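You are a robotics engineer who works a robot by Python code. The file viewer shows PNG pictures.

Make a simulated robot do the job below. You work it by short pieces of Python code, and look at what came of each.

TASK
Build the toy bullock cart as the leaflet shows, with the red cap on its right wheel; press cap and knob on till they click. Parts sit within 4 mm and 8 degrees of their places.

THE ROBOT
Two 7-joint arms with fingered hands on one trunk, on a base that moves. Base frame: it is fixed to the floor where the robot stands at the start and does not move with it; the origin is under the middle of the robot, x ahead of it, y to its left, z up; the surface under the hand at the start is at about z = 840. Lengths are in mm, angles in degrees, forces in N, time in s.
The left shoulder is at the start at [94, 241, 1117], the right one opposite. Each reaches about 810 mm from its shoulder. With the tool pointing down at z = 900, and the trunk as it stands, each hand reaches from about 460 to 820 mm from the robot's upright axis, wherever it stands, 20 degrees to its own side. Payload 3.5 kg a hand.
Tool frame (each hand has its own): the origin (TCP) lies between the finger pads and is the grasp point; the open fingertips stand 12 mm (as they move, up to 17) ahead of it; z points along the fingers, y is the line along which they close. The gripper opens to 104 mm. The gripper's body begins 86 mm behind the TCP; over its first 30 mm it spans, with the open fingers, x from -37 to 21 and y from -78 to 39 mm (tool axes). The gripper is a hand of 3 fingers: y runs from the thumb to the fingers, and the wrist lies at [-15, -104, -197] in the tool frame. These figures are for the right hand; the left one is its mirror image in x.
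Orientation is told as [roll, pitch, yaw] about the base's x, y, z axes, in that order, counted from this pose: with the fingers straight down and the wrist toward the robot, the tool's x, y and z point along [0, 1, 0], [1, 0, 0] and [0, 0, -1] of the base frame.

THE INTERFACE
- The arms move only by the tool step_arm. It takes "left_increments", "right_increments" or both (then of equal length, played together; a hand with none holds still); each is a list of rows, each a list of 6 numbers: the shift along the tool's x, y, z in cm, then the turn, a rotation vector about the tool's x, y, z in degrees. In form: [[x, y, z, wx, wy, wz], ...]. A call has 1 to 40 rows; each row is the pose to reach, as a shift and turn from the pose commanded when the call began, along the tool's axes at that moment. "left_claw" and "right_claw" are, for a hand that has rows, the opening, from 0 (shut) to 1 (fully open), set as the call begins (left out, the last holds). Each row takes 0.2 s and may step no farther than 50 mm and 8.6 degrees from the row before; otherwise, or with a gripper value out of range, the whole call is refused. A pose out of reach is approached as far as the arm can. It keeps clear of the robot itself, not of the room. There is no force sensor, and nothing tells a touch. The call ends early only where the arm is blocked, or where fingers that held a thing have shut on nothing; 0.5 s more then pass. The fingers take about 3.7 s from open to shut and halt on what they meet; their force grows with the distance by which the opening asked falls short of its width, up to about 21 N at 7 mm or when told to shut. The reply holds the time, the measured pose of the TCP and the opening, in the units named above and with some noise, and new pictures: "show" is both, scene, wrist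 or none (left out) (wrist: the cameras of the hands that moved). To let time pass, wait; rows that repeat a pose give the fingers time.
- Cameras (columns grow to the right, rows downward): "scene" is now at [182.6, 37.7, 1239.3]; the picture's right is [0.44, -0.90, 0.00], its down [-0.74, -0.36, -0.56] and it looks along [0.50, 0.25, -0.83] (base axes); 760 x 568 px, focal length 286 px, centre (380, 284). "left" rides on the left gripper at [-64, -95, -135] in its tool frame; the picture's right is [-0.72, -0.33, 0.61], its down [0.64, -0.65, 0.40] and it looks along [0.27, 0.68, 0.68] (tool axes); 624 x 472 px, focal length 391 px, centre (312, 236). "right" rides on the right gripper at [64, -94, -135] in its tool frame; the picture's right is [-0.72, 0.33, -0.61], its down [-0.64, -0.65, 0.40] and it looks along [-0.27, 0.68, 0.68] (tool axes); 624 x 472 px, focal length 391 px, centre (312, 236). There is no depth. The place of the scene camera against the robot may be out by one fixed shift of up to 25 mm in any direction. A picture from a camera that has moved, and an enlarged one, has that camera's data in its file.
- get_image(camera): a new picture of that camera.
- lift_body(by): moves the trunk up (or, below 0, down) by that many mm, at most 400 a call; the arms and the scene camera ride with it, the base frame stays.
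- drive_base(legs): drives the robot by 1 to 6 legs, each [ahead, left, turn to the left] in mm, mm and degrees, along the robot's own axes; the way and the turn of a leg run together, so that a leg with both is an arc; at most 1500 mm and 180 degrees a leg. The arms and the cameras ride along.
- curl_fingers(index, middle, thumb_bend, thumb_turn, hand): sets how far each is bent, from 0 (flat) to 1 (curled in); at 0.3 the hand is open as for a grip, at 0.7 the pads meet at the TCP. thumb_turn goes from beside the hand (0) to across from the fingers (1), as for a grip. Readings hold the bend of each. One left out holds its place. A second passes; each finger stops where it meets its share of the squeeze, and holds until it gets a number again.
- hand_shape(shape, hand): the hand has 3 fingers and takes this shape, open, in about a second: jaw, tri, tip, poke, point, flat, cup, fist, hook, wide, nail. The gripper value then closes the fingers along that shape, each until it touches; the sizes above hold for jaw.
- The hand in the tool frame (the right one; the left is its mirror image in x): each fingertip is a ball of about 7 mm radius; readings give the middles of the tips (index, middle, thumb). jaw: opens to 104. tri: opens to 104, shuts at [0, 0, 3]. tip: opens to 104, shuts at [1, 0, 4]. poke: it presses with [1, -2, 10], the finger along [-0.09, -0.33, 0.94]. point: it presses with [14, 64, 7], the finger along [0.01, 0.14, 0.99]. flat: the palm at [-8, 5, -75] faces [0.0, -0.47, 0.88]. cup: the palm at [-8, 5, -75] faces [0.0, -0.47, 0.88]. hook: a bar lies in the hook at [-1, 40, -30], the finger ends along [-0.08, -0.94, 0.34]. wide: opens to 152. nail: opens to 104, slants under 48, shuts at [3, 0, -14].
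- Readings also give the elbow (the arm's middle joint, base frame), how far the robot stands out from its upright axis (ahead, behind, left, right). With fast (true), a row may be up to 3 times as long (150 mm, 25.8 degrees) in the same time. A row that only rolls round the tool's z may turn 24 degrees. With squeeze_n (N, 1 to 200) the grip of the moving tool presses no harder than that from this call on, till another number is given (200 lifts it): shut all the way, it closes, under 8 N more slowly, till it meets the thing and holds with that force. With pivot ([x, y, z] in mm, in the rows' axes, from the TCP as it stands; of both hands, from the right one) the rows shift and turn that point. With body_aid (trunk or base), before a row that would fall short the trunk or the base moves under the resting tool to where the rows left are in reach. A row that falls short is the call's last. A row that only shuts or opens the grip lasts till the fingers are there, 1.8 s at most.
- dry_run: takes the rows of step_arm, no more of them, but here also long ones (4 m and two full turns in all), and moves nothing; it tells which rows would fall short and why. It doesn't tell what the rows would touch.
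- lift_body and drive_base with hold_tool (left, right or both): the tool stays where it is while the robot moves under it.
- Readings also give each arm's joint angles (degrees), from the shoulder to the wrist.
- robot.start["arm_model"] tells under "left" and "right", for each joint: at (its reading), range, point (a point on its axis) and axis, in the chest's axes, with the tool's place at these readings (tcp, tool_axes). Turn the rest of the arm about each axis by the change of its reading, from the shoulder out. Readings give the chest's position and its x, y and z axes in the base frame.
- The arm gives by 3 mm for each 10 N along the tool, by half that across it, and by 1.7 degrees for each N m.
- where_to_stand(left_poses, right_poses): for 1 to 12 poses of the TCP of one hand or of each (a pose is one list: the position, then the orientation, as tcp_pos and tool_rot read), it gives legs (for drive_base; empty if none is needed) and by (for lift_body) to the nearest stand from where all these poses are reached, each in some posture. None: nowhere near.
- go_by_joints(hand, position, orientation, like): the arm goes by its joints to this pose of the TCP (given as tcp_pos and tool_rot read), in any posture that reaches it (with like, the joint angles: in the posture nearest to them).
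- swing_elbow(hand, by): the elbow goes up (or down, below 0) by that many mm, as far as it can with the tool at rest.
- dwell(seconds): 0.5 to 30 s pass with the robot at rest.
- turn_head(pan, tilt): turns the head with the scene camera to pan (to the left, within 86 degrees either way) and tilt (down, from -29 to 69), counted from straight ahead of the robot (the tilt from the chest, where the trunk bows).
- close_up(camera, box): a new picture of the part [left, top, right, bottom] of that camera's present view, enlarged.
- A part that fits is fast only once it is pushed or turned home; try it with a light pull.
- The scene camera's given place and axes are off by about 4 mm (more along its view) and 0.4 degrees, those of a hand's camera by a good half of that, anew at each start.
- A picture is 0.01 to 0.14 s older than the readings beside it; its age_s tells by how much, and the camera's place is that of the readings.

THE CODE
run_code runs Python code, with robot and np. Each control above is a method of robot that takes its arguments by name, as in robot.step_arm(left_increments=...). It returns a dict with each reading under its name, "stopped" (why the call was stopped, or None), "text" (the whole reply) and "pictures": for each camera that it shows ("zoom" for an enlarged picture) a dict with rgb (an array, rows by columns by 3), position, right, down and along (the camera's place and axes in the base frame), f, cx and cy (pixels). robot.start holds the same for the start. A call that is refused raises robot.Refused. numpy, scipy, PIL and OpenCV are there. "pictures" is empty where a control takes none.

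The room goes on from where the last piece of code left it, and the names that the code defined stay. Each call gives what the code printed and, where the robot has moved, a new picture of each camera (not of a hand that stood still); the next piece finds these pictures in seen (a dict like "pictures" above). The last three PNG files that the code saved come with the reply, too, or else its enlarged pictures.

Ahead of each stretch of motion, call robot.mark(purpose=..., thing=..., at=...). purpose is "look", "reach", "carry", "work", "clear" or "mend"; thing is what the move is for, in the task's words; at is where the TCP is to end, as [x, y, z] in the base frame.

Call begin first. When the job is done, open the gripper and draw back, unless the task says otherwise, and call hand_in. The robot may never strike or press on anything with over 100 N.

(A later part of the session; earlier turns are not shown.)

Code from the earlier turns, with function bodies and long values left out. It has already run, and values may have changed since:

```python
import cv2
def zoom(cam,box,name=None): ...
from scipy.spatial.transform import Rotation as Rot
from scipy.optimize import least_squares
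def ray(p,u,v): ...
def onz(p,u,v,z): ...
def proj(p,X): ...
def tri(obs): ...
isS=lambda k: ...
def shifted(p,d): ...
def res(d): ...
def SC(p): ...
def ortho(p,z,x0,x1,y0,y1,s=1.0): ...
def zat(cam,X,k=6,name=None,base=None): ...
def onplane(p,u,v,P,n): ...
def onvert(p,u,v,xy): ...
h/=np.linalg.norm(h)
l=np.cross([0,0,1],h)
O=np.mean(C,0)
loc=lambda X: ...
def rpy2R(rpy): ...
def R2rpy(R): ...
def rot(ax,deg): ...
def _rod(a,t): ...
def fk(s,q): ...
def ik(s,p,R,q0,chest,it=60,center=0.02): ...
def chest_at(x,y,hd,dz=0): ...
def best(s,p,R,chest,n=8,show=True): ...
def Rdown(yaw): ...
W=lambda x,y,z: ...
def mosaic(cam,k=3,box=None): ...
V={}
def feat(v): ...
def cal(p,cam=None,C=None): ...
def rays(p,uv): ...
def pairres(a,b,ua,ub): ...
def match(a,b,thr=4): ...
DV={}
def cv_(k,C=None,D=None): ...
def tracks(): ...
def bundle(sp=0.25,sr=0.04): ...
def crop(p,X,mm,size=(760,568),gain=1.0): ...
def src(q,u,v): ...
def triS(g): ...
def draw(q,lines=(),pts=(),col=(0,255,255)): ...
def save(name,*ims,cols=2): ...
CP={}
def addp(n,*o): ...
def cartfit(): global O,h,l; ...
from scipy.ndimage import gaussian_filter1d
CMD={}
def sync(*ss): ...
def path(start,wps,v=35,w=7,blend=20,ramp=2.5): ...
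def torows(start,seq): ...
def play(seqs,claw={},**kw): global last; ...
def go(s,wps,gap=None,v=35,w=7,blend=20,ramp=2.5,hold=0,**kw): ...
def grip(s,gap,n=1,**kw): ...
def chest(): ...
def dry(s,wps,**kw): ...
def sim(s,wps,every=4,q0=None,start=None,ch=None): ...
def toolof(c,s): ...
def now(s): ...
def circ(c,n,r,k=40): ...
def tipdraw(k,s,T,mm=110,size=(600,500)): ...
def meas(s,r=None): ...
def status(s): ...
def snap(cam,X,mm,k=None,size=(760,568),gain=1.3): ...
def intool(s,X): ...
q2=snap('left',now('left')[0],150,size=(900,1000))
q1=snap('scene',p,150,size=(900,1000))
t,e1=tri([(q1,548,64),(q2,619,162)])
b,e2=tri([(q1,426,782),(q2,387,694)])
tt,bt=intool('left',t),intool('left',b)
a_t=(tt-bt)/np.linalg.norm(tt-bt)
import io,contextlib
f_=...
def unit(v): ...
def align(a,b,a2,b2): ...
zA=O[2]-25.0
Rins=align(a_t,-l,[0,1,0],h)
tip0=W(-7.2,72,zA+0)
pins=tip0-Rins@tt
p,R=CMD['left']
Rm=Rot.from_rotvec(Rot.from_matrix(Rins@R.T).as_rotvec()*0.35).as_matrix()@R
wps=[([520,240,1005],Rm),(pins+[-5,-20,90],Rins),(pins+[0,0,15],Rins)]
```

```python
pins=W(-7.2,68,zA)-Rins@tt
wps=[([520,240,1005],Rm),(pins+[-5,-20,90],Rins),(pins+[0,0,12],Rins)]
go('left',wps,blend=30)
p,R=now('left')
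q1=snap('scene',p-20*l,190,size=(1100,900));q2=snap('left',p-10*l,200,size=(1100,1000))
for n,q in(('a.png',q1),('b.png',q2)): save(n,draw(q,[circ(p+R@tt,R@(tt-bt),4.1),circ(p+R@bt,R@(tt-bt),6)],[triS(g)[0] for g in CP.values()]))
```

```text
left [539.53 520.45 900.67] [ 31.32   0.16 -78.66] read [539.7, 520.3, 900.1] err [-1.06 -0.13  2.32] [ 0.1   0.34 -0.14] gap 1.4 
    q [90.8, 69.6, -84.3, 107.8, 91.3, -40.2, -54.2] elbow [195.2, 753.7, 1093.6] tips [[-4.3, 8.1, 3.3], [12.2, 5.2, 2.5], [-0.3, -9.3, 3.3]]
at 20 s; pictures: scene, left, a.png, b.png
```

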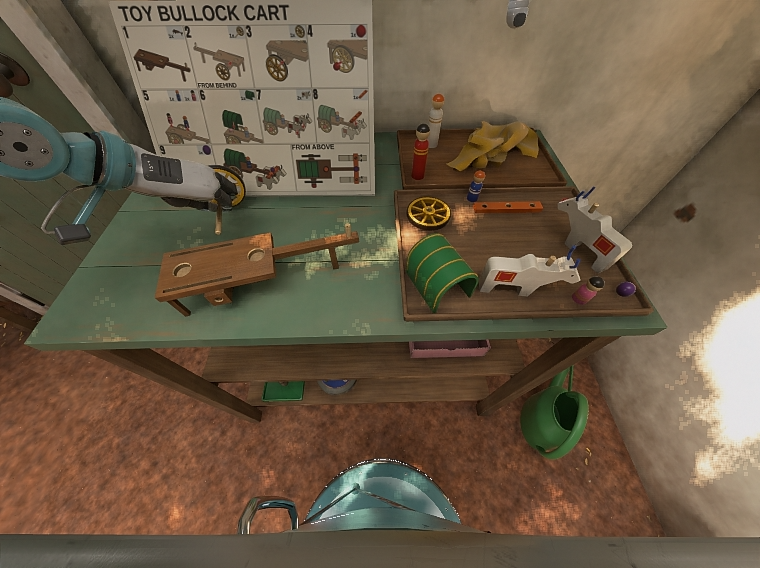

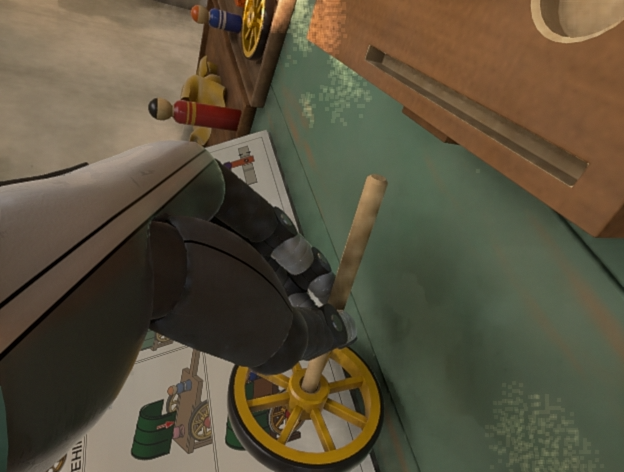

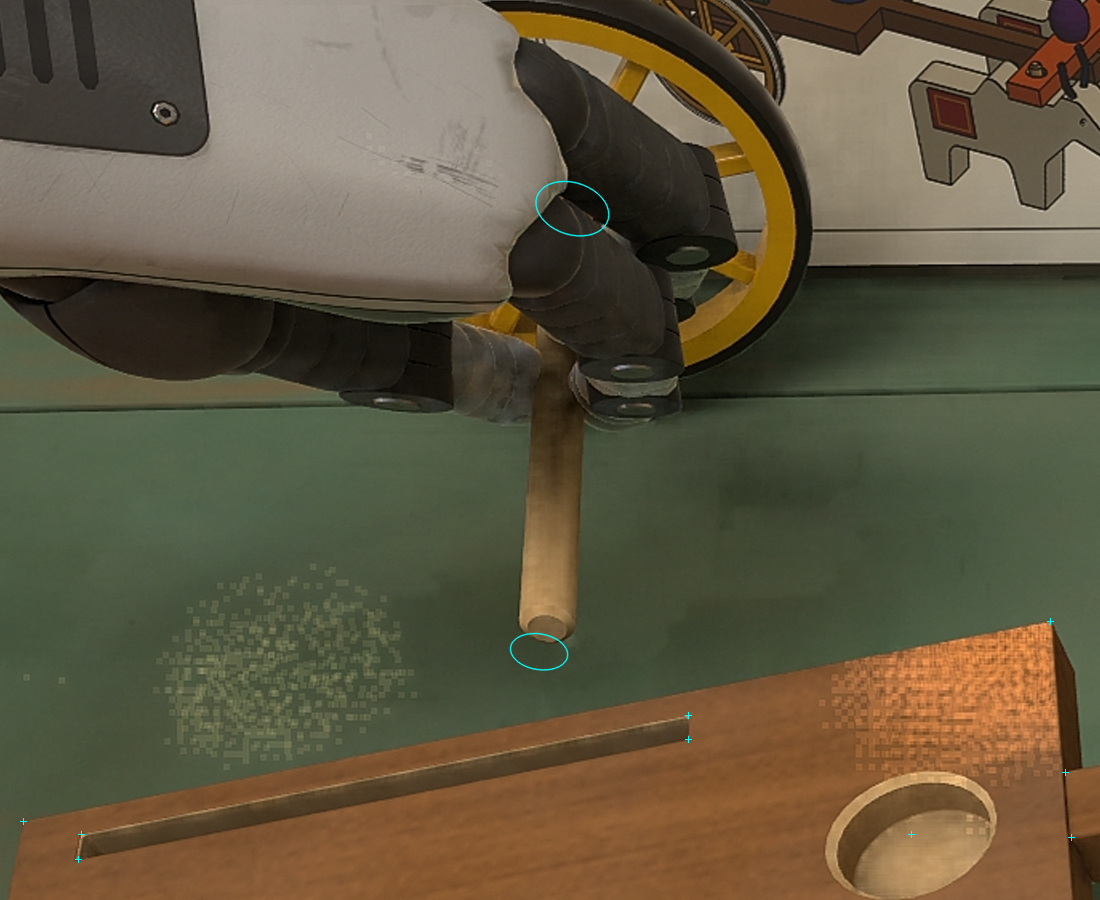

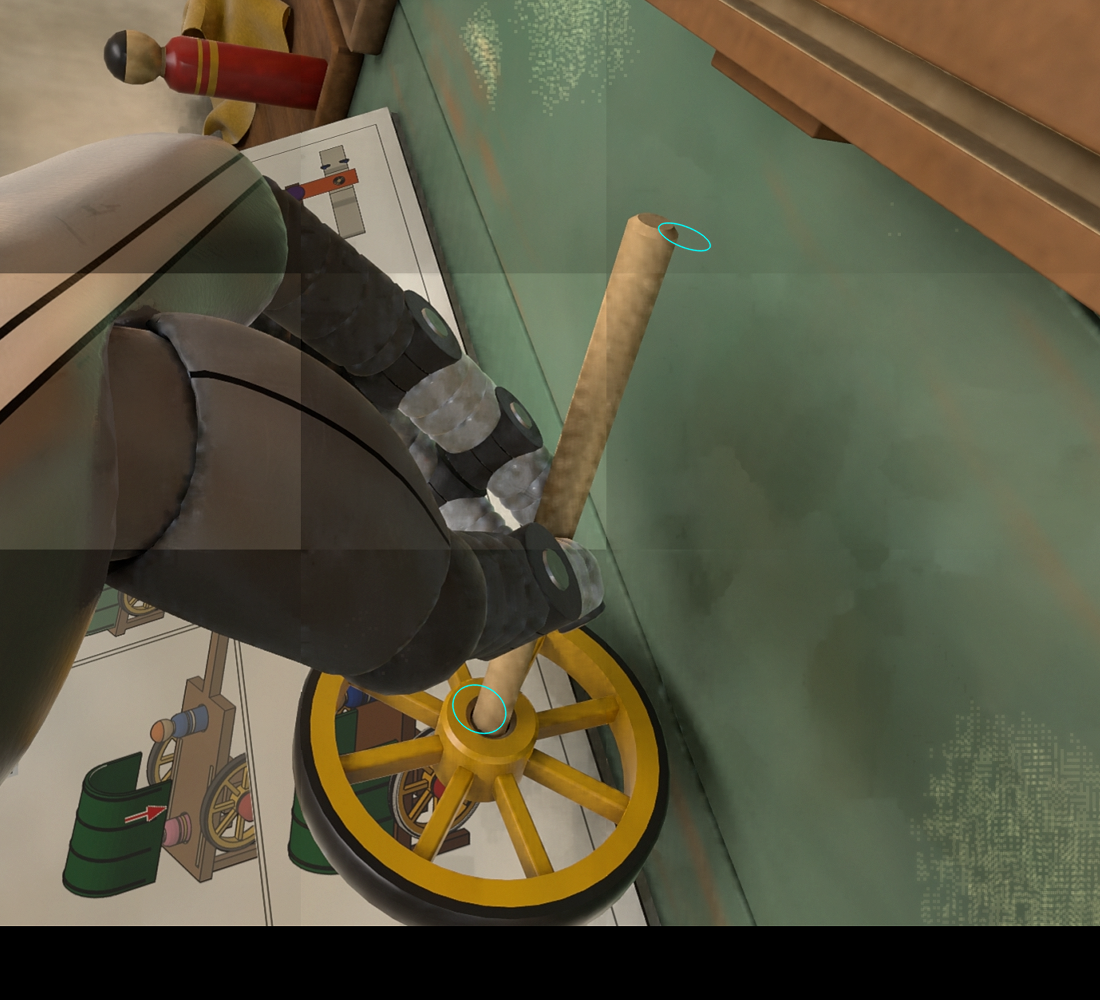

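```python
V['l4']=mosaic('left',3,[100,0,624,472])
for a in ['s0','s1','l0','l1','r1']: print(a,match(a,'l4'),end=';')
A1,A2=q1,q2
q3=crop('l4',W(0,40,900),190,(1100,1000),1.3)
save('a.png',draw(q3,[],[triS(g)[0] for g in CP.values()]+[W(5.6,45.7,zA+12.8),W(-20,45.7,zA+12.8)]))
```

```text
s0 23;s1 36;l0 7;l1 39;r1 2;
at 20 s; pictures: a.png
```

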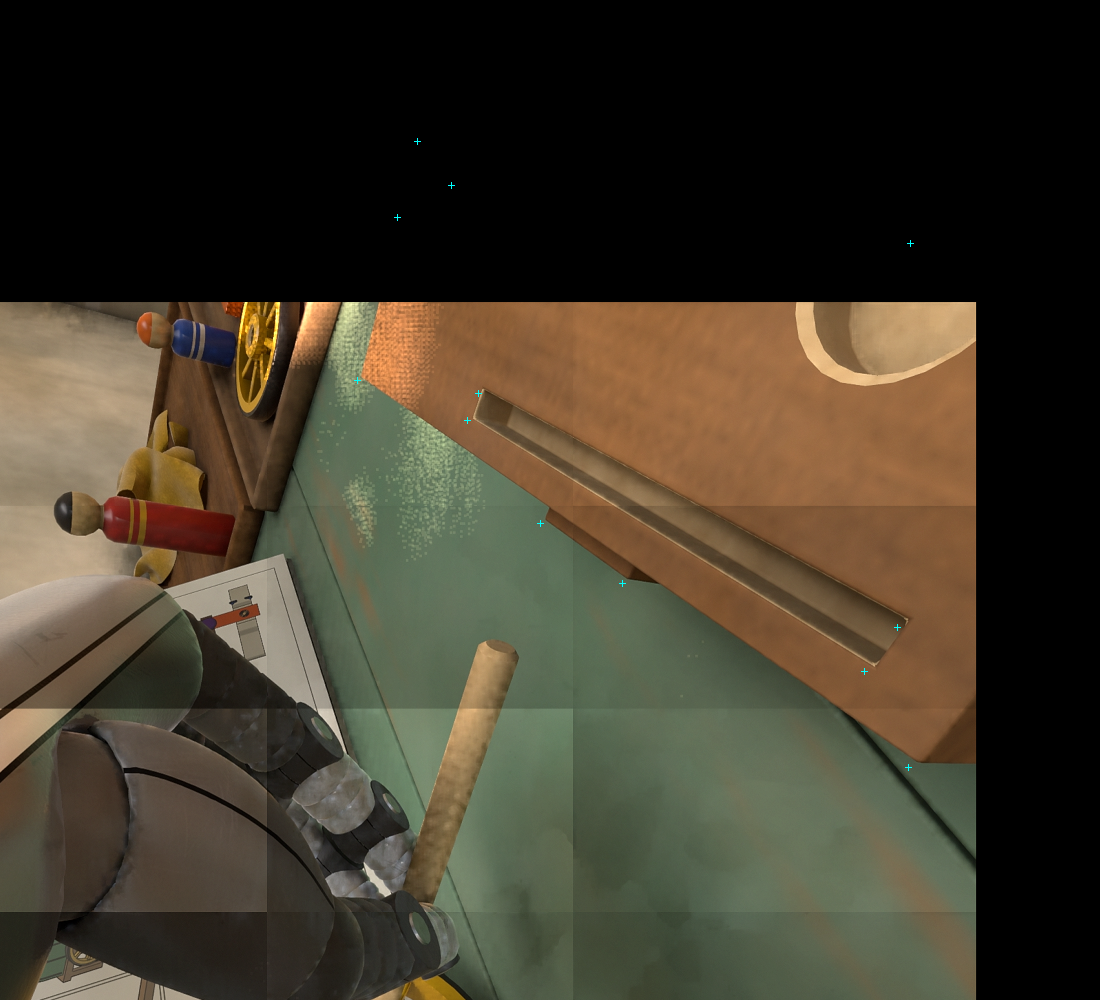

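```python
for n,uv in dict(FL=(362,379),sLFi=(483,388),sLFo=(473,418),sLRi=(909,619),sLRo=(875,666),RL=(921,762)).items(): CP[n].append(src(q3,*uv))
X=bundle()
def cf():
    with contextlib.redirect_stdout(io.StringIO()) as f_: cartfit()
    print('\n'.join(x for x in f_.getvalue().split('\n') if x[:2] in('ti','ah','fo','hR','hF','RL','FR','[4','sL')))
cf()
def recal(q,like=None):
    k=q['key']
    if like: DV[k]=DV[like]
    p=cv_(k)
    for a in('position','right','down','along'):q[a]=p[a]
    return q
recal(A1);recal(A2,'l4');recal(q3)
t,e1=tri([(A1,547.5,622),(A2,652,227)]);print(loc(t),e1)
def plane(q,a,b):
    o,d1=ray(q,*a);_,d2=ray(q,*b);return o,unit(np.cross(d1,d2))
o1,n1=plane(A1,(557,420),(548,610));b=onplane(A2,492,713,o1,n1);print(loc(b),np.linalg.norm(t-b))
print('block',loc(onz(q3,546,519,O[2]-12.2)),loc(onz(q3,627,578,O[2]-12.2)))
```

```text
tracks 1569 median 0.1697911892138942
scene [ -5.74   5.79 -12.28   2.1   -0.74   2.11   0.17  -0.3    0.08] +- [0.93 0.85 2.33 0.86 1.28 2.06 0.06 0.05 0.05]
left [ 0.    0.    0.   -1.47  1.77 -2.56  0.11  0.03 -0.19] +- [0.   0.   0.   0.33 0.42 0.44 0.05 0.05 0.05]
right [ 0.    0.    0.   -1.35 -0.11  4.63  0.03 -0.1   0.02] +- [0.   0.   0.   0.66 0.79 0.52 0.09 0.09 0.07]
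  l0 [-0.15 -0.14  0.17 -0.01 -0.    0.  ] 458 0.2
  l1 [ 0.11  0.16 -0.09  0.03 -0.01 -0.01] 593 0.21
  l2 [ 0.04 -0.25  0.05 -0.   -0.02 -0.03] 113 0.41
  l3 [-0.09  0.28 -0.04 -0.    0.02  0.03] 81 0.39
  l4 [ 0.07 -0.06 -0.06 -0.    0.02  0.01] 71 0.27
  r0 [ 0.16  0.06  0.05  0.02 -0.03 -0.  ] 59 0.19
  r1 [-0.15 -0.06 -0.09 -0.01  0.03  0.01] 312 0.28
  s0 [ 0.03  0.04 -0.02 -0.01 -0.01  0.  ] 513 0.21
  s1 [ 0.03  0.04  0.11  0.01  0.01 -0.01] 1149 0.13
  s2 [-0.03 -0.05 -0.11  0.01 -0.01 -0.  ] 403 0.08
  s3 [-0.03 -0.02  0.01  0.   -0.    0.01] 58 0.12
tilt 0.4110148385134063
[412.58 479.75 907.  ] 15.220798090332936
RL [-77.1   39.55 906.64] [0.17, 0.21, 0.1, 0.13]
FR [ 77.08 -39.77 907.46] [0.34, 0.34]
FRb [ 77.34 -40.33 896.85] [0.18, 0.18]
sLRo [-68.02  34.39 906.72] [0.19, 0.18, 0.28, 0.09]
sLRi [-67.92  29.34 906.59] [0.11, 0.21, 0.18, 0.14]
sLFo [ 21.27  34.21 907.49] [0.27, 0.18, 0.14, 0.14]
sLFi [ 21.3   29.18 907.34] [0.04, 0.16, 0.14, 0.07]
hR [-47.21  -0.43 907.24] [0.03, 0.03, 0.03]
hF [ 54.57  -0.43 907.87] [0.1, 0.11, 0.05]
ah [ -7.11 -46.11 882.14] [0.07, 0.05, 0.07]
foot [-66.56 -34.11 842.1 ] [0.06, 0.06]
[ -4.2   68.43 901.27] [0.02, 0.02]
[ -9.1  186.26 894.48] 118.12188155658599
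block [  5.74  45.62 894.8 ] [-19.7   45.68 894.8 ]
at 20 s; pictures: none, as the robot has not moved
```

```python
zA=882.1;b=W(-8.6,187.3,894.0)
tt,bt=intool('left',t),intool('left',b);a_t=unit(tt-bt);print(tt,bt,a_t)
Rins=align(a_t,unit(-l+[0,0,-0.008]),[0,1,0],h)
sync('left');go('left',[(W(-7.0,52.5,zA+0.5)-Rins@tt,Rins)],v=12,w=3)
def axcheck():
    p,R=now('left');print('tip',loc(p+R@tt),'hub',loc(p+R@bt))
    q=snap('left',p+R@tt,70,size=(600,500),gain=1.2);q2=snap('left',p+R@bt,50,size=(600,500),gain=1.2)
    L=[circ(p+R@tt,R@(tt-bt),4.1),circ(p+R@bt,R@(tt-bt),6)];P=[W(5.7,45.7,894.8),W(-19.7,45.7,894.8)]
    save('a.png',draw(q,L,P),draw(q2,L,P));return q,q2
q1,q2=axcheck()
```

```text
[-54.77   6.12 -34.04] [42.5  -6.3  33.69] [-0.82  0.1  -0.57]
left [523.19 515.94 885.72] [ 35.18  -0.17 -80.52] read [522.5, 515.4, 886.8] err [-0.76 -0.73 -0.76] [-0.23  0.09  0.24] gap 2.7 
    q [87.6, 73.0, -85.4, 113.5, 85.7, -34.1, -53.7] elbow [175.7, 764.5, 1092.0] tips [[-4.3, 8.1, 3.3], [10.8, 4.6, 3.1], [0.5, -9.8, 1.5]]
tip [ -6.21  51.56 882.  ] hub [ -6.72 170.73 882.65]
at 21 s; pictures: scene, left, a.png
```

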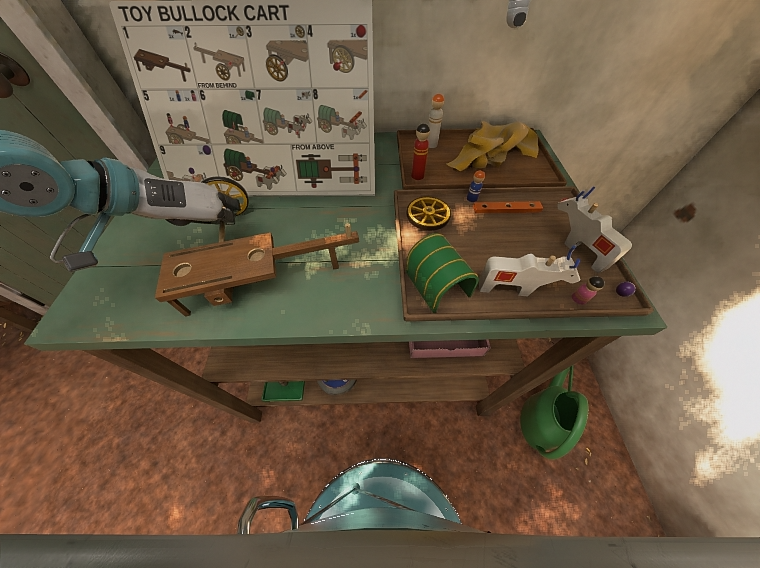

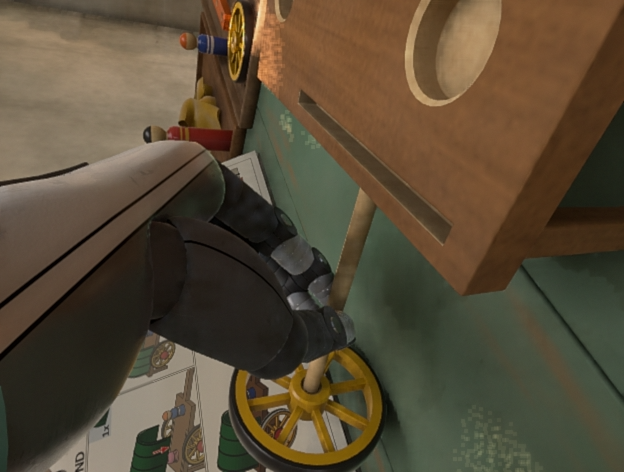

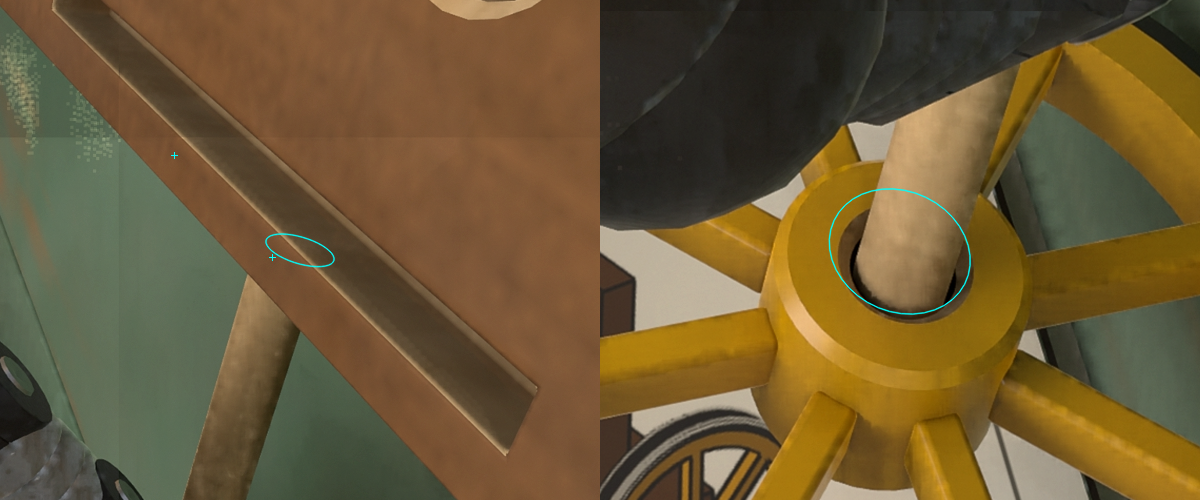

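```python
from scipy.ndimage import map_coordinates,gaussian_filter
def edgefind(q,uv,nrm,rng_=10,sig=1.2):
    if 'sm' not in q: q['sm']=gaussian_filter(np.sqrt(q['rgb'].astype(float)),(sig,sig,0))
    s=np.arange(-rng_,rng_+.01,0.25);P=uv[:,None,:]+nrm[:,None,:]*s[None,:,None]-0.5;tg=nrm[:,::-1]*[1,-1]
    I=sum(np.stack([map_coordinates(q['sm'][:,:,c],[P[...,1]+k*tg[:,1:2],P[...,0]+k*tg[:,0:1]],order=1,mode='nearest') for c in range(3)],-1) for k in(-3,0,3))
    g=np.linalg.norm(gaussian_filter1d(I,3,axis=1,order=1),axis=2);i=g.argmax(1)
    return uv+nrm*s[i][:,None],g.max(1)
def rodedges(q,t,b,r,f0,f1,rng_=12,n=14):
    out=[];ax=unit(b-t);C_=t+np.outer(np.linspace(f0,f1,n),ax);sd=unit(np.cross(ax,t-q['position']))
    for sg in(1,-1):
        uv=proj(q,C_+sg*r*sd);d=unit(uv[-1]-uv[0]);out.append(edgefind(q,uv,np.tile([d[1],-d[0]],(n,1)),rng_)[0])
    return out
def rodfit(obs,t,b,r=4.1):
    ax=unit(b-t);e1=unit(np.cross(ax,[.1,.2,1]));e2=np.cross(ax,e1)
    def un(x): return t+x[0]*e1+x[1]*e2,b+x[2]*e1+x[3]*e2
    def f(x):
        T,B=un(x);o=[]
        for q,E in obs:
            for sg,e in zip((1,-1),E):
                d=rays(q,e);n=np.cross(unit(B-T),d);n/=np.linalg.norm(n,axis=1,keepdims=True);o+=list(n@(q['position']-T)-sg*x[4])
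        return np.array(o)
    s=least_squares(f,[0,0,0,0,r],loss='cauchy',f_scale=0.1);print('r',s.x[4].round(2),'res',np.median(abs(s.fun)).round(3));return un(s.x)
def dots(im,E,col=(255,0,0)):
    im=(im['rgb'] if isinstance(im,dict) else im).copy()
    for u,v in np.vstack(E): cv2.circle(im,(int(u),int(v)),1,col,-1)
    return im
p,R=now('left');t,b=p+R@tt,p+R@bt
q1=snap('scene',t+30*l,90,size=(600,600));q2=snap('left',t+35*l,90,size=(600,600))
E1=rodedges(q1,t,b,4.1,24,52);E2=rodedges(q2,t,b,4.1,16,52,16)
t2,b2=rodfit([(q1,E1),(q2,E2)],t,b);print(loc(t2),loc(b2))
save('a.png',dots(q1,E1),dots(q2,E2))
```

```text
r 3.99 res 0.04
[ -6.73  51.55 883.76] [ -8.21 170.73 882.55]
at 21 s; pictures: a.png
```

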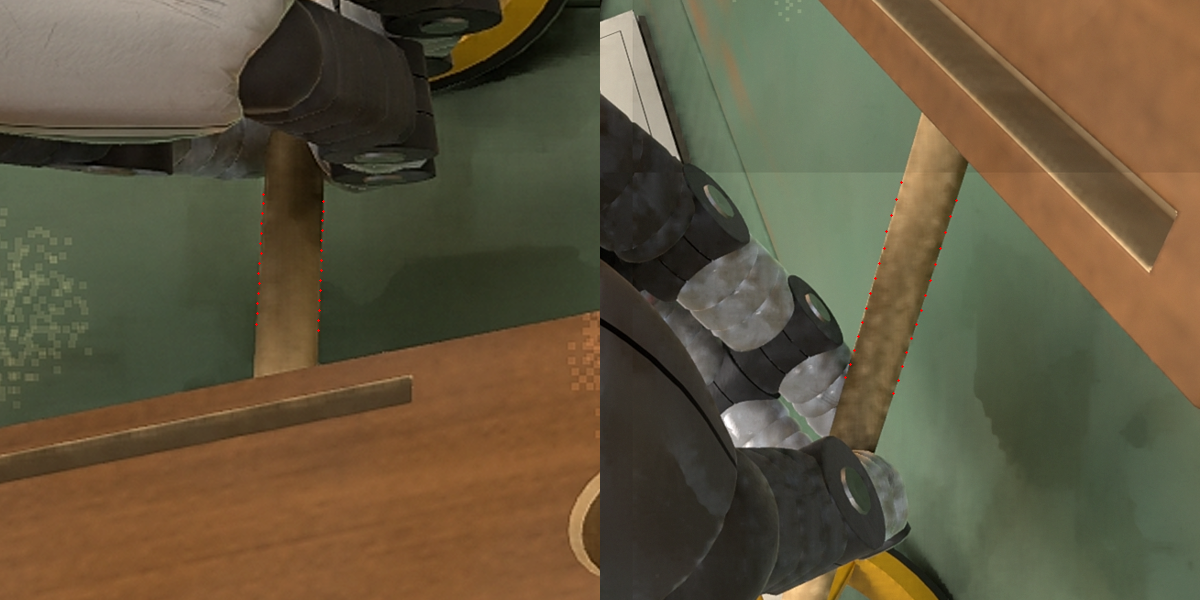

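```python
t=W(-6.6,51.5,883.5);b=W(-7.8,170.7,882.5)
tt,bt=intool('left',t),intool('left',b);a_t=unit(tt-bt)
Rins=align(a_t,unit(-l+[0,0,-0.005]),[0,1,0],h)
robot.mark(purpose='work',thing='wheel with axle',at=[float(a) for a in W(-7,16,zA)-Rins@tt])
sync('left');go('left',[(W(-7.0,48,zA)-Rins@tt,Rins),(W(-7.0,37,zA)-Rins@tt,Rins)],v=4,w=2,blend=1)
CPL={n:loc(triS(g)[0]) for n,g in CP.items()}
def cartshow(name='a.png',mm=230):
    q=snap('scene',W(0,20,900),mm,size=(1100,900));save(name,draw(q,[],[W(*v) for v in CPL.values()]));return q
q=cartshow()
```

```text
left [509.72 513.21 885.01] [ 36.26   0.19 -81.03] read [507.6, 512.0, 885.5] err [ 0.5   1.34 -0.17] [ 0.2  -0.31  0.07] gap 3.1 
    q [86.8, 75.1, -85.6, 117.4, 81.7, -33.1, -50.8] elbow [166.8, 766.6, 1092.8] tips [[-4.3, 8.1, 3.3], [10.8, 4.6, 3.1], [0.7, -8.9, 1.7]]
at 23 s; pictures: scene, left, a.png
```

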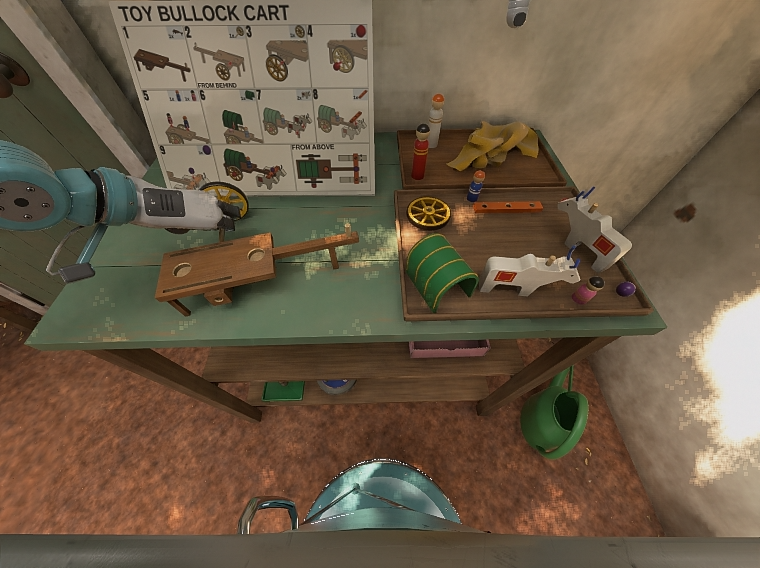

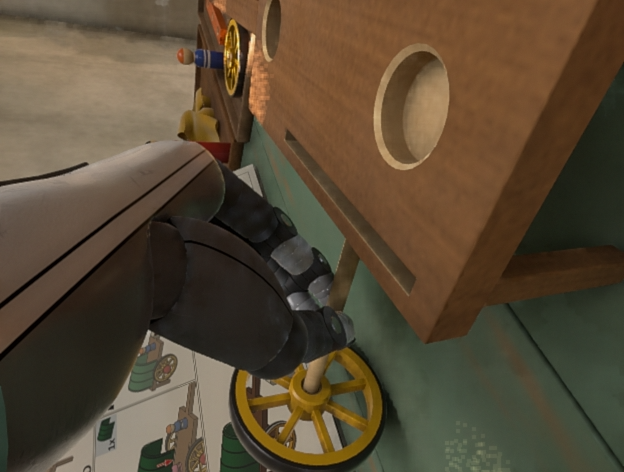

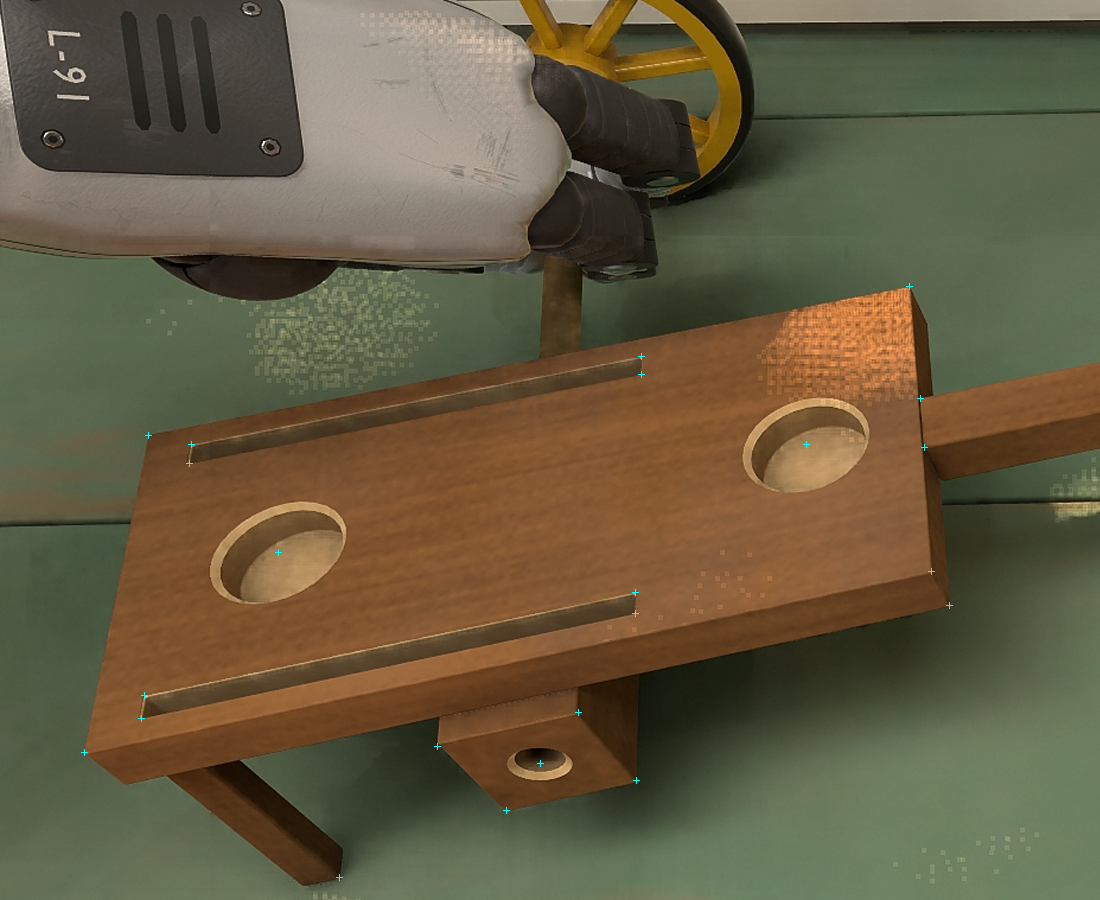

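```python
sync('left');go('left',[(W(-7.0,16,zA+0.2)-Rins@tt,Rins)],v=6,w=2,blend=1)
q=cartshow()
```

```text
left [488.3  505.45 885.02] [ 35.74   0.3  -80.99] read [486.8, 503.9, 884.8] err [-0.65 -0.9  -0.36] [0.24 0.23 0.11] gap 3.1 
    q [86.0, 77.0, -85.4, 122.5, 77.2, -33.5, -45.3] elbow [156.7, 766.8, 1095.2] tips [[-4.3, 8.1, 3.3], [10.8, 4.6, 3.1], [0.7, -8.9, 1.7]]
at 24 s; pictures: scene, left, a.png
```

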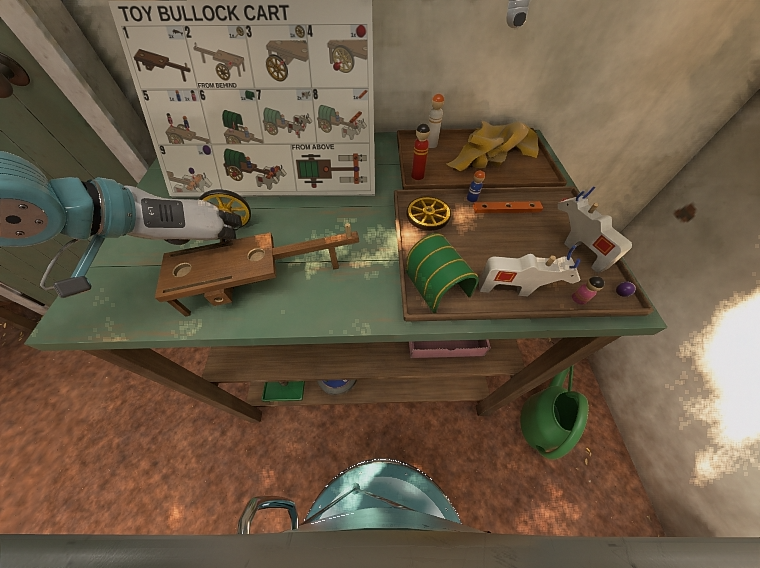

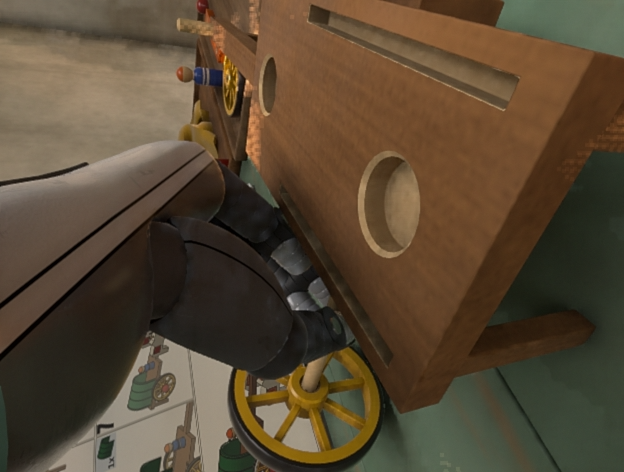

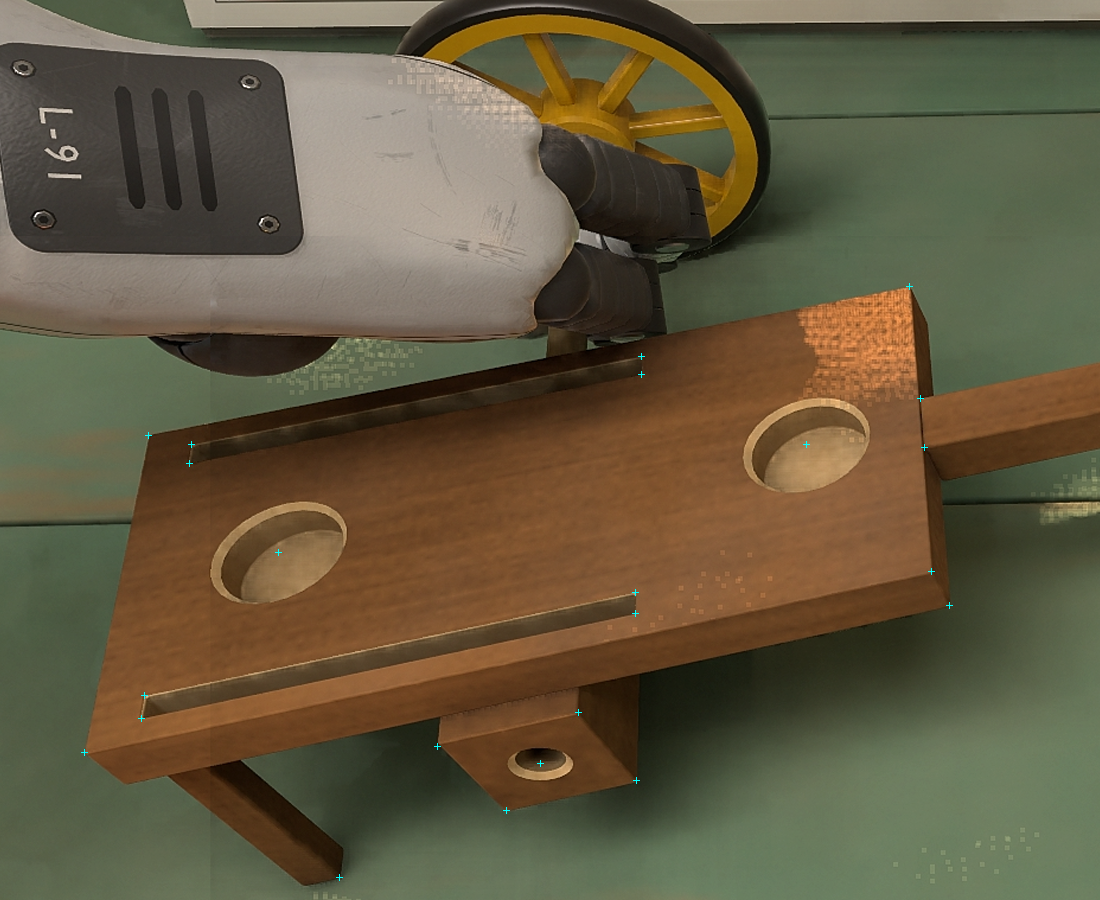

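```python
m=(X[:,2]>870)&(X[:,0]>630)&(X[:,1]>270);co=np.linalg.lstsq(np.c_[np.ones(m.sum()),X[m,1]-500,X[m,2]-840],X[m,0],rcond=None)[0];print('leaflet plane',co)
hdg=np.degrees(np.arctan2(l[1],l[0]))
Rpush=rot(h,-10)@Rdown(hdg-90);idx=np.array([-6,7,4.])
pp=lambda y,dz=0: W(-7.0,y,zA-0.3+dz)-Rpush@idx
robot.mark(purpose='reach',thing='wheel with axle',at=[float(a) for a in pp(163)])
sync('left');p,R=CMD['left']
Rmid=rot(h,10)@Rdown(hdg-90)
wps=[(p+[0,0,30]+5*l,R),(W(-10,115,945),Rmid),(pp(166,66),Rpush)]
dry('left',wps+[(pp(164),Rpush),(pp(68),Rpush)])
grip('left',24)
go('left',wps,v=25,blend=20)
```

```text
leaflet plane [641.59  -0.     0.49]
15 rows: every row is in reach
left fingertips at the last pose, as now bent (base frame): [[478.0, 503.0, 882.0], [492.0, 510.0, 880.0], [479.0, 521.0, 883.0]]
left [488.39 505.56 885.2 ] [ 35.7    0.27 -80.97] read [486.8, 504.0, 884.9] err [0.09 0.11 0.17] [-0.04  0.03  0.02] gap 23.8 
    q [86.0, 77.0, -85.4, 122.4, 77.3, -33.5, -45.4] elbow [156.7, 766.8, 1095.2] tips [[-6.6, 19.0, 3.7], [10.9, 18.4, 4.4], [-0.5, -19.4, 3.1]]
left [575.48 538.49 950.28] [-10.04  -0.36 -74.85] read [575.3, 537.7, 949.4] err [ 0.03 -0.09 -0.42] [-0.36 -0.06 -0.07] gap 24.1 
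    q [100.6, 39.4, -80.1, 45.3, 120.8, -89.7, -64.1] elbow [315.2, 650.9, 1116.7] tips [[-6.6, 19.0, 3.7], [10.9, 18.4, 4.4], [-0.5, -19.4, 3.1]]
at 29 s; pictures: scene, left
```

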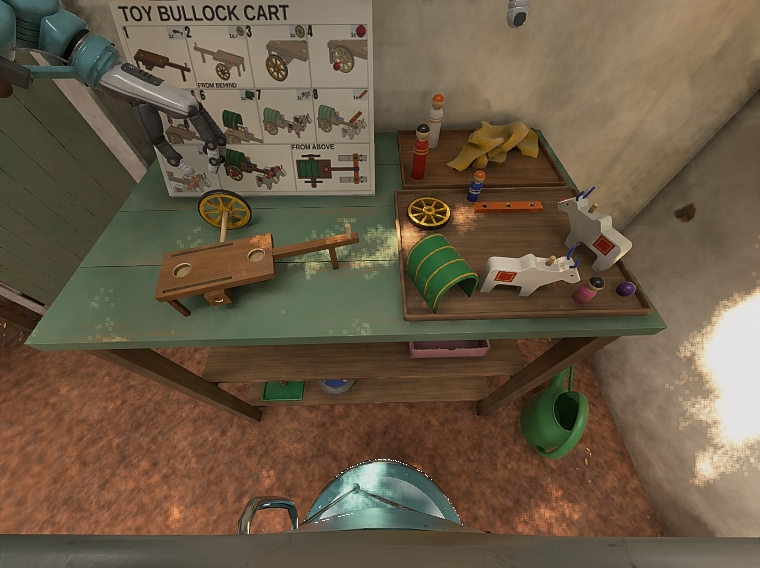

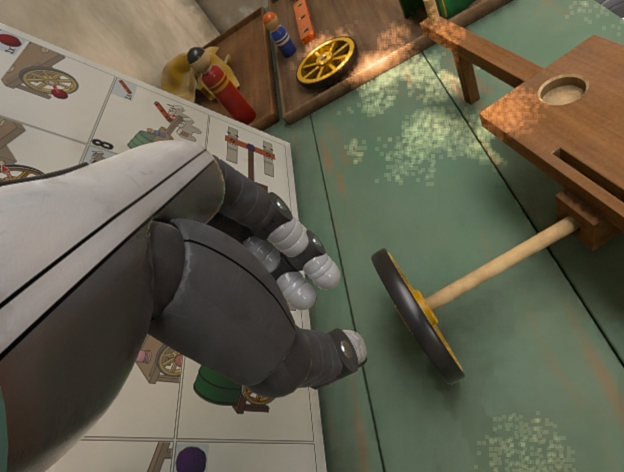

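```python
q1=snap('scene',W(-7,135,zA),110,size=(700,700));q2=snap('left',W(-7,135,zA),110,size=(700,700))
L=[circ(W(-7,134.6,zA),l,10),circ(W(-7,137,zA),l,37.5),circ(W(-7,142.5,zA),l,40.5),circ(W(-7,148,zA),l,37.5)]
save('a.png',draw(q1,L),draw(q2,L))
V['l5']=mosaic('left',3,[100,0,624,300])
for a in ['s0','s1','l0','l1','r1','l4']: print(a,match(a,'l5'),end=';')
```

```text
s0 38;s1 18;l0 12;l1 5;r1 5;l4 10;
at 29 s; pictures: a.png
```

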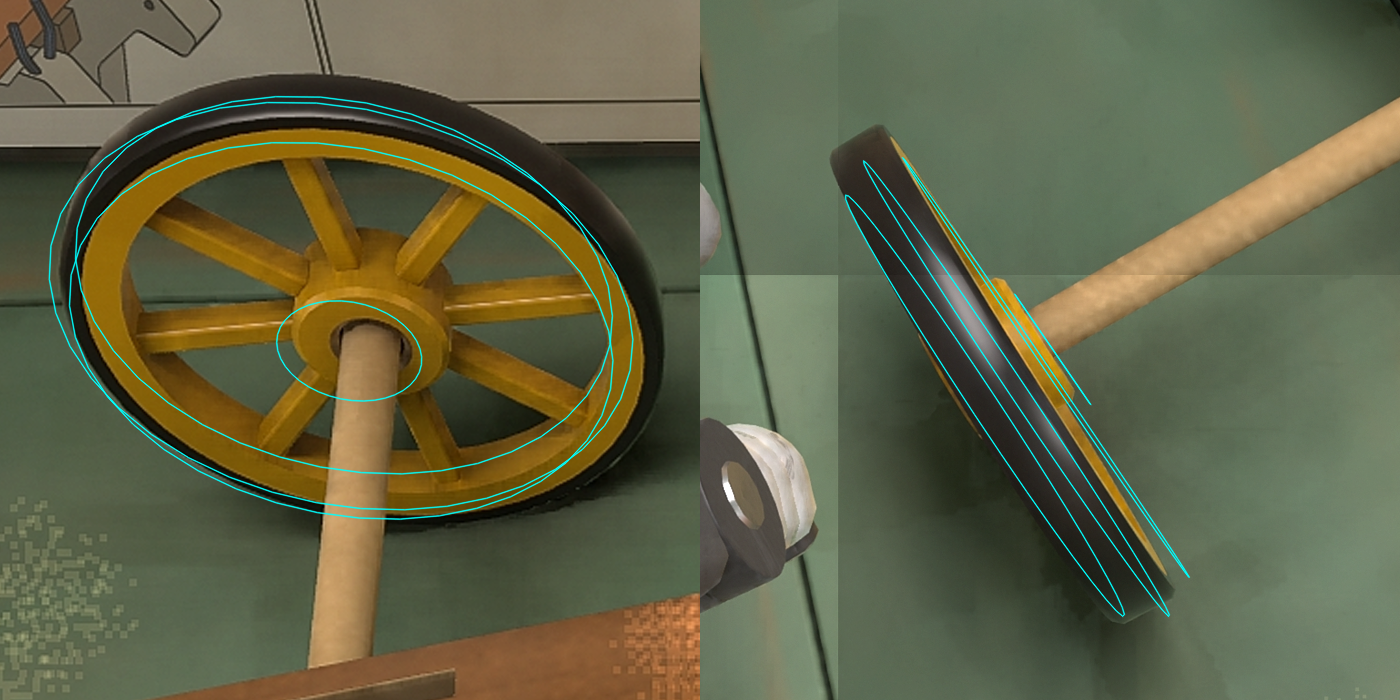

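```python
print(loc(tri([(q1,371,341),(q2,344,335)])[0]))
sync('left');go('left',[(pp(165,20)+2*h,Rpush),(pp(164)+2.5*h,Rpush)],gap=0,v=16,blend=8)
robot.mark(purpose='work',thing='wheel with axle',at=[float(a) for a in pp(69)])
sync('left');go('left',[(pp(158)+2.5*h,Rpush),(pp(120)+1*h,Rpush)],v=8,blend=2)
q=cartshow()
```

```text
[ -3.99 134.83 882.67]
left [576.18 535.19 887.21] [ -9.84   0.25 -74.76] read [572.8, 535.2, 887.1] err [ 2.   -0.44  2.51] [ 0.28 -0.09  0.02] gap 0.0 
    q [93.3, 39.5, -79.0, 46.5, 118.9, -84.2, -67.2] elbow [314.9, 651.5, 1087.7] tips [[-5.7, 3.8, 4.5], [11.0, 1.3, 3.0], [-0.7, -6.8, 2.6]]
left [529.72 527.26 884.17] [ -9.96  -0.14 -74.85] read [528.1, 527.1, 883.4] err [-1.61  1.73 -0.53] [-0.13 -0.08 -0.07] gap 0.0 
    q [91.7, 51.1, -80.8, 69.1, 120.3, -76.8, -58.6] elbow [274.0, 694.2, 1085.3] tips [[-5.7, 3.8, 4.5], [11.0, 1.3, 3.0], [-0.1, -5.4, 1.9]]
at 32 s; pictures: scene, left, a.png
```

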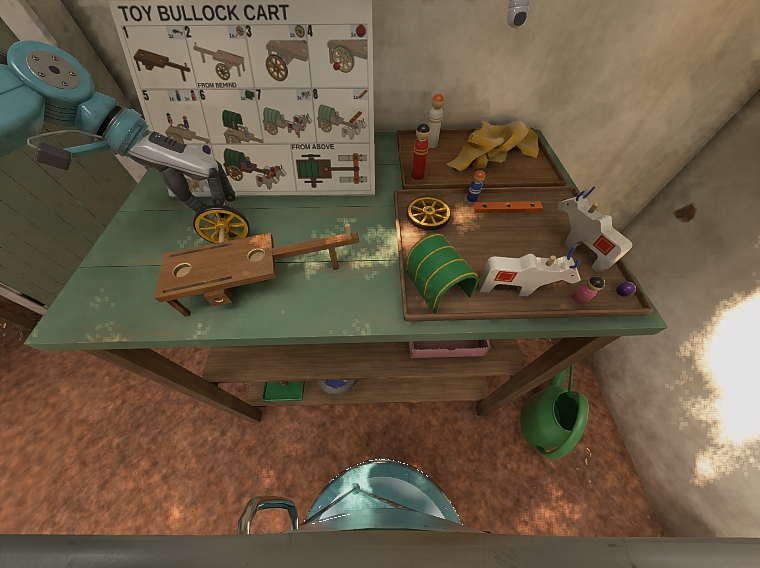

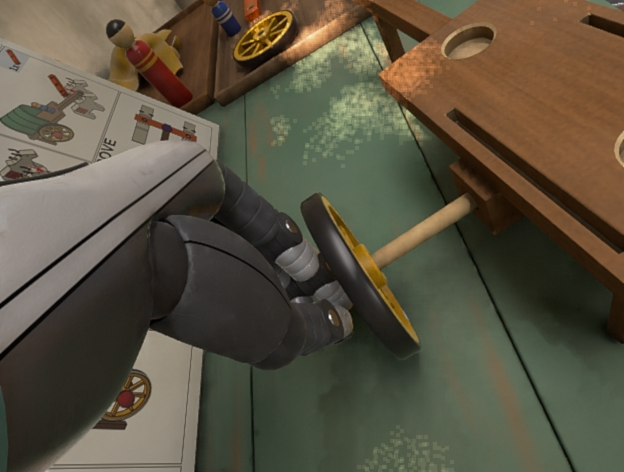

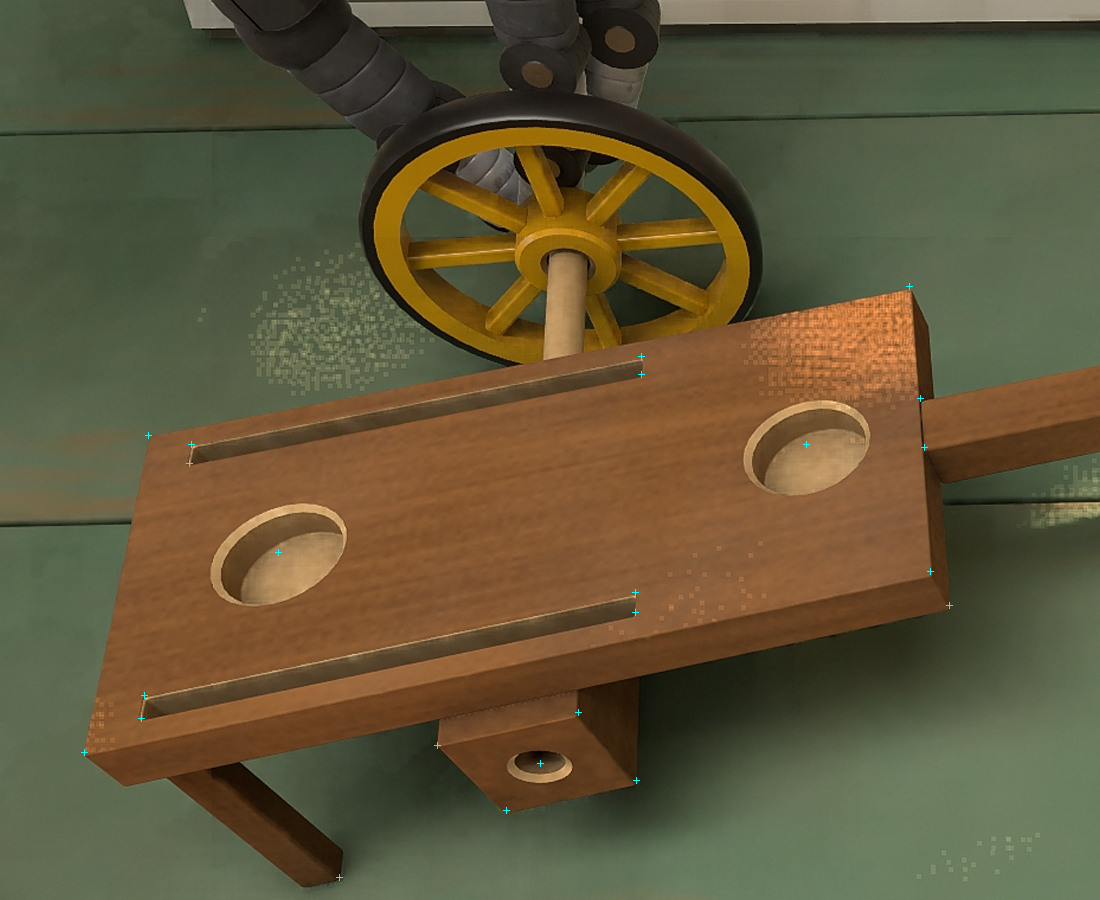

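```python
hb=loc(tri([(q,567,267),(cal(seen['left'],'left'),374,263)])[0]);print(hb, loc(onz(q,567,267,882.5)))
idx=np.array([-5.8,4.0,4.3]);p,R=now('left');f0=loc(p+R@idx);print(f0)
yend=f0[1]-(hb[1]-45.9);print(yend)
sync('left');go('left',[(pp(yend+0.3),Rpush)],v=9,blend=2)
q=cartshow()
q2=snap('left',W(-7,50,zA),90,size=(700,700));save('b.png',q2)
```

```text
[ -7.25  96.88 881.81] [ -7.14  95.32 882.5 ]
[-11.1  119.05 880.95]
68.07149176787036
left [479.99 510.17 885.17] [ -9.83  -0.15 -74.81] read [479.8, 510.8, 885.6] err [-1.91  0.16  0.14] [-0.1  -0.2  -0.03] gap 0.0 
    q [91.7, 59.6, -83.0, 87.5, 119.6, -70.2, -50.6] elbow [240.2, 725.1, 1087.9] tips [[-5.7, 3.8, 4.5], [11.0, 1.3, 3.0], [-0.1, -5.4, 1.9]]
at 34 s; pictures: scene, left, a.png, b.png
```

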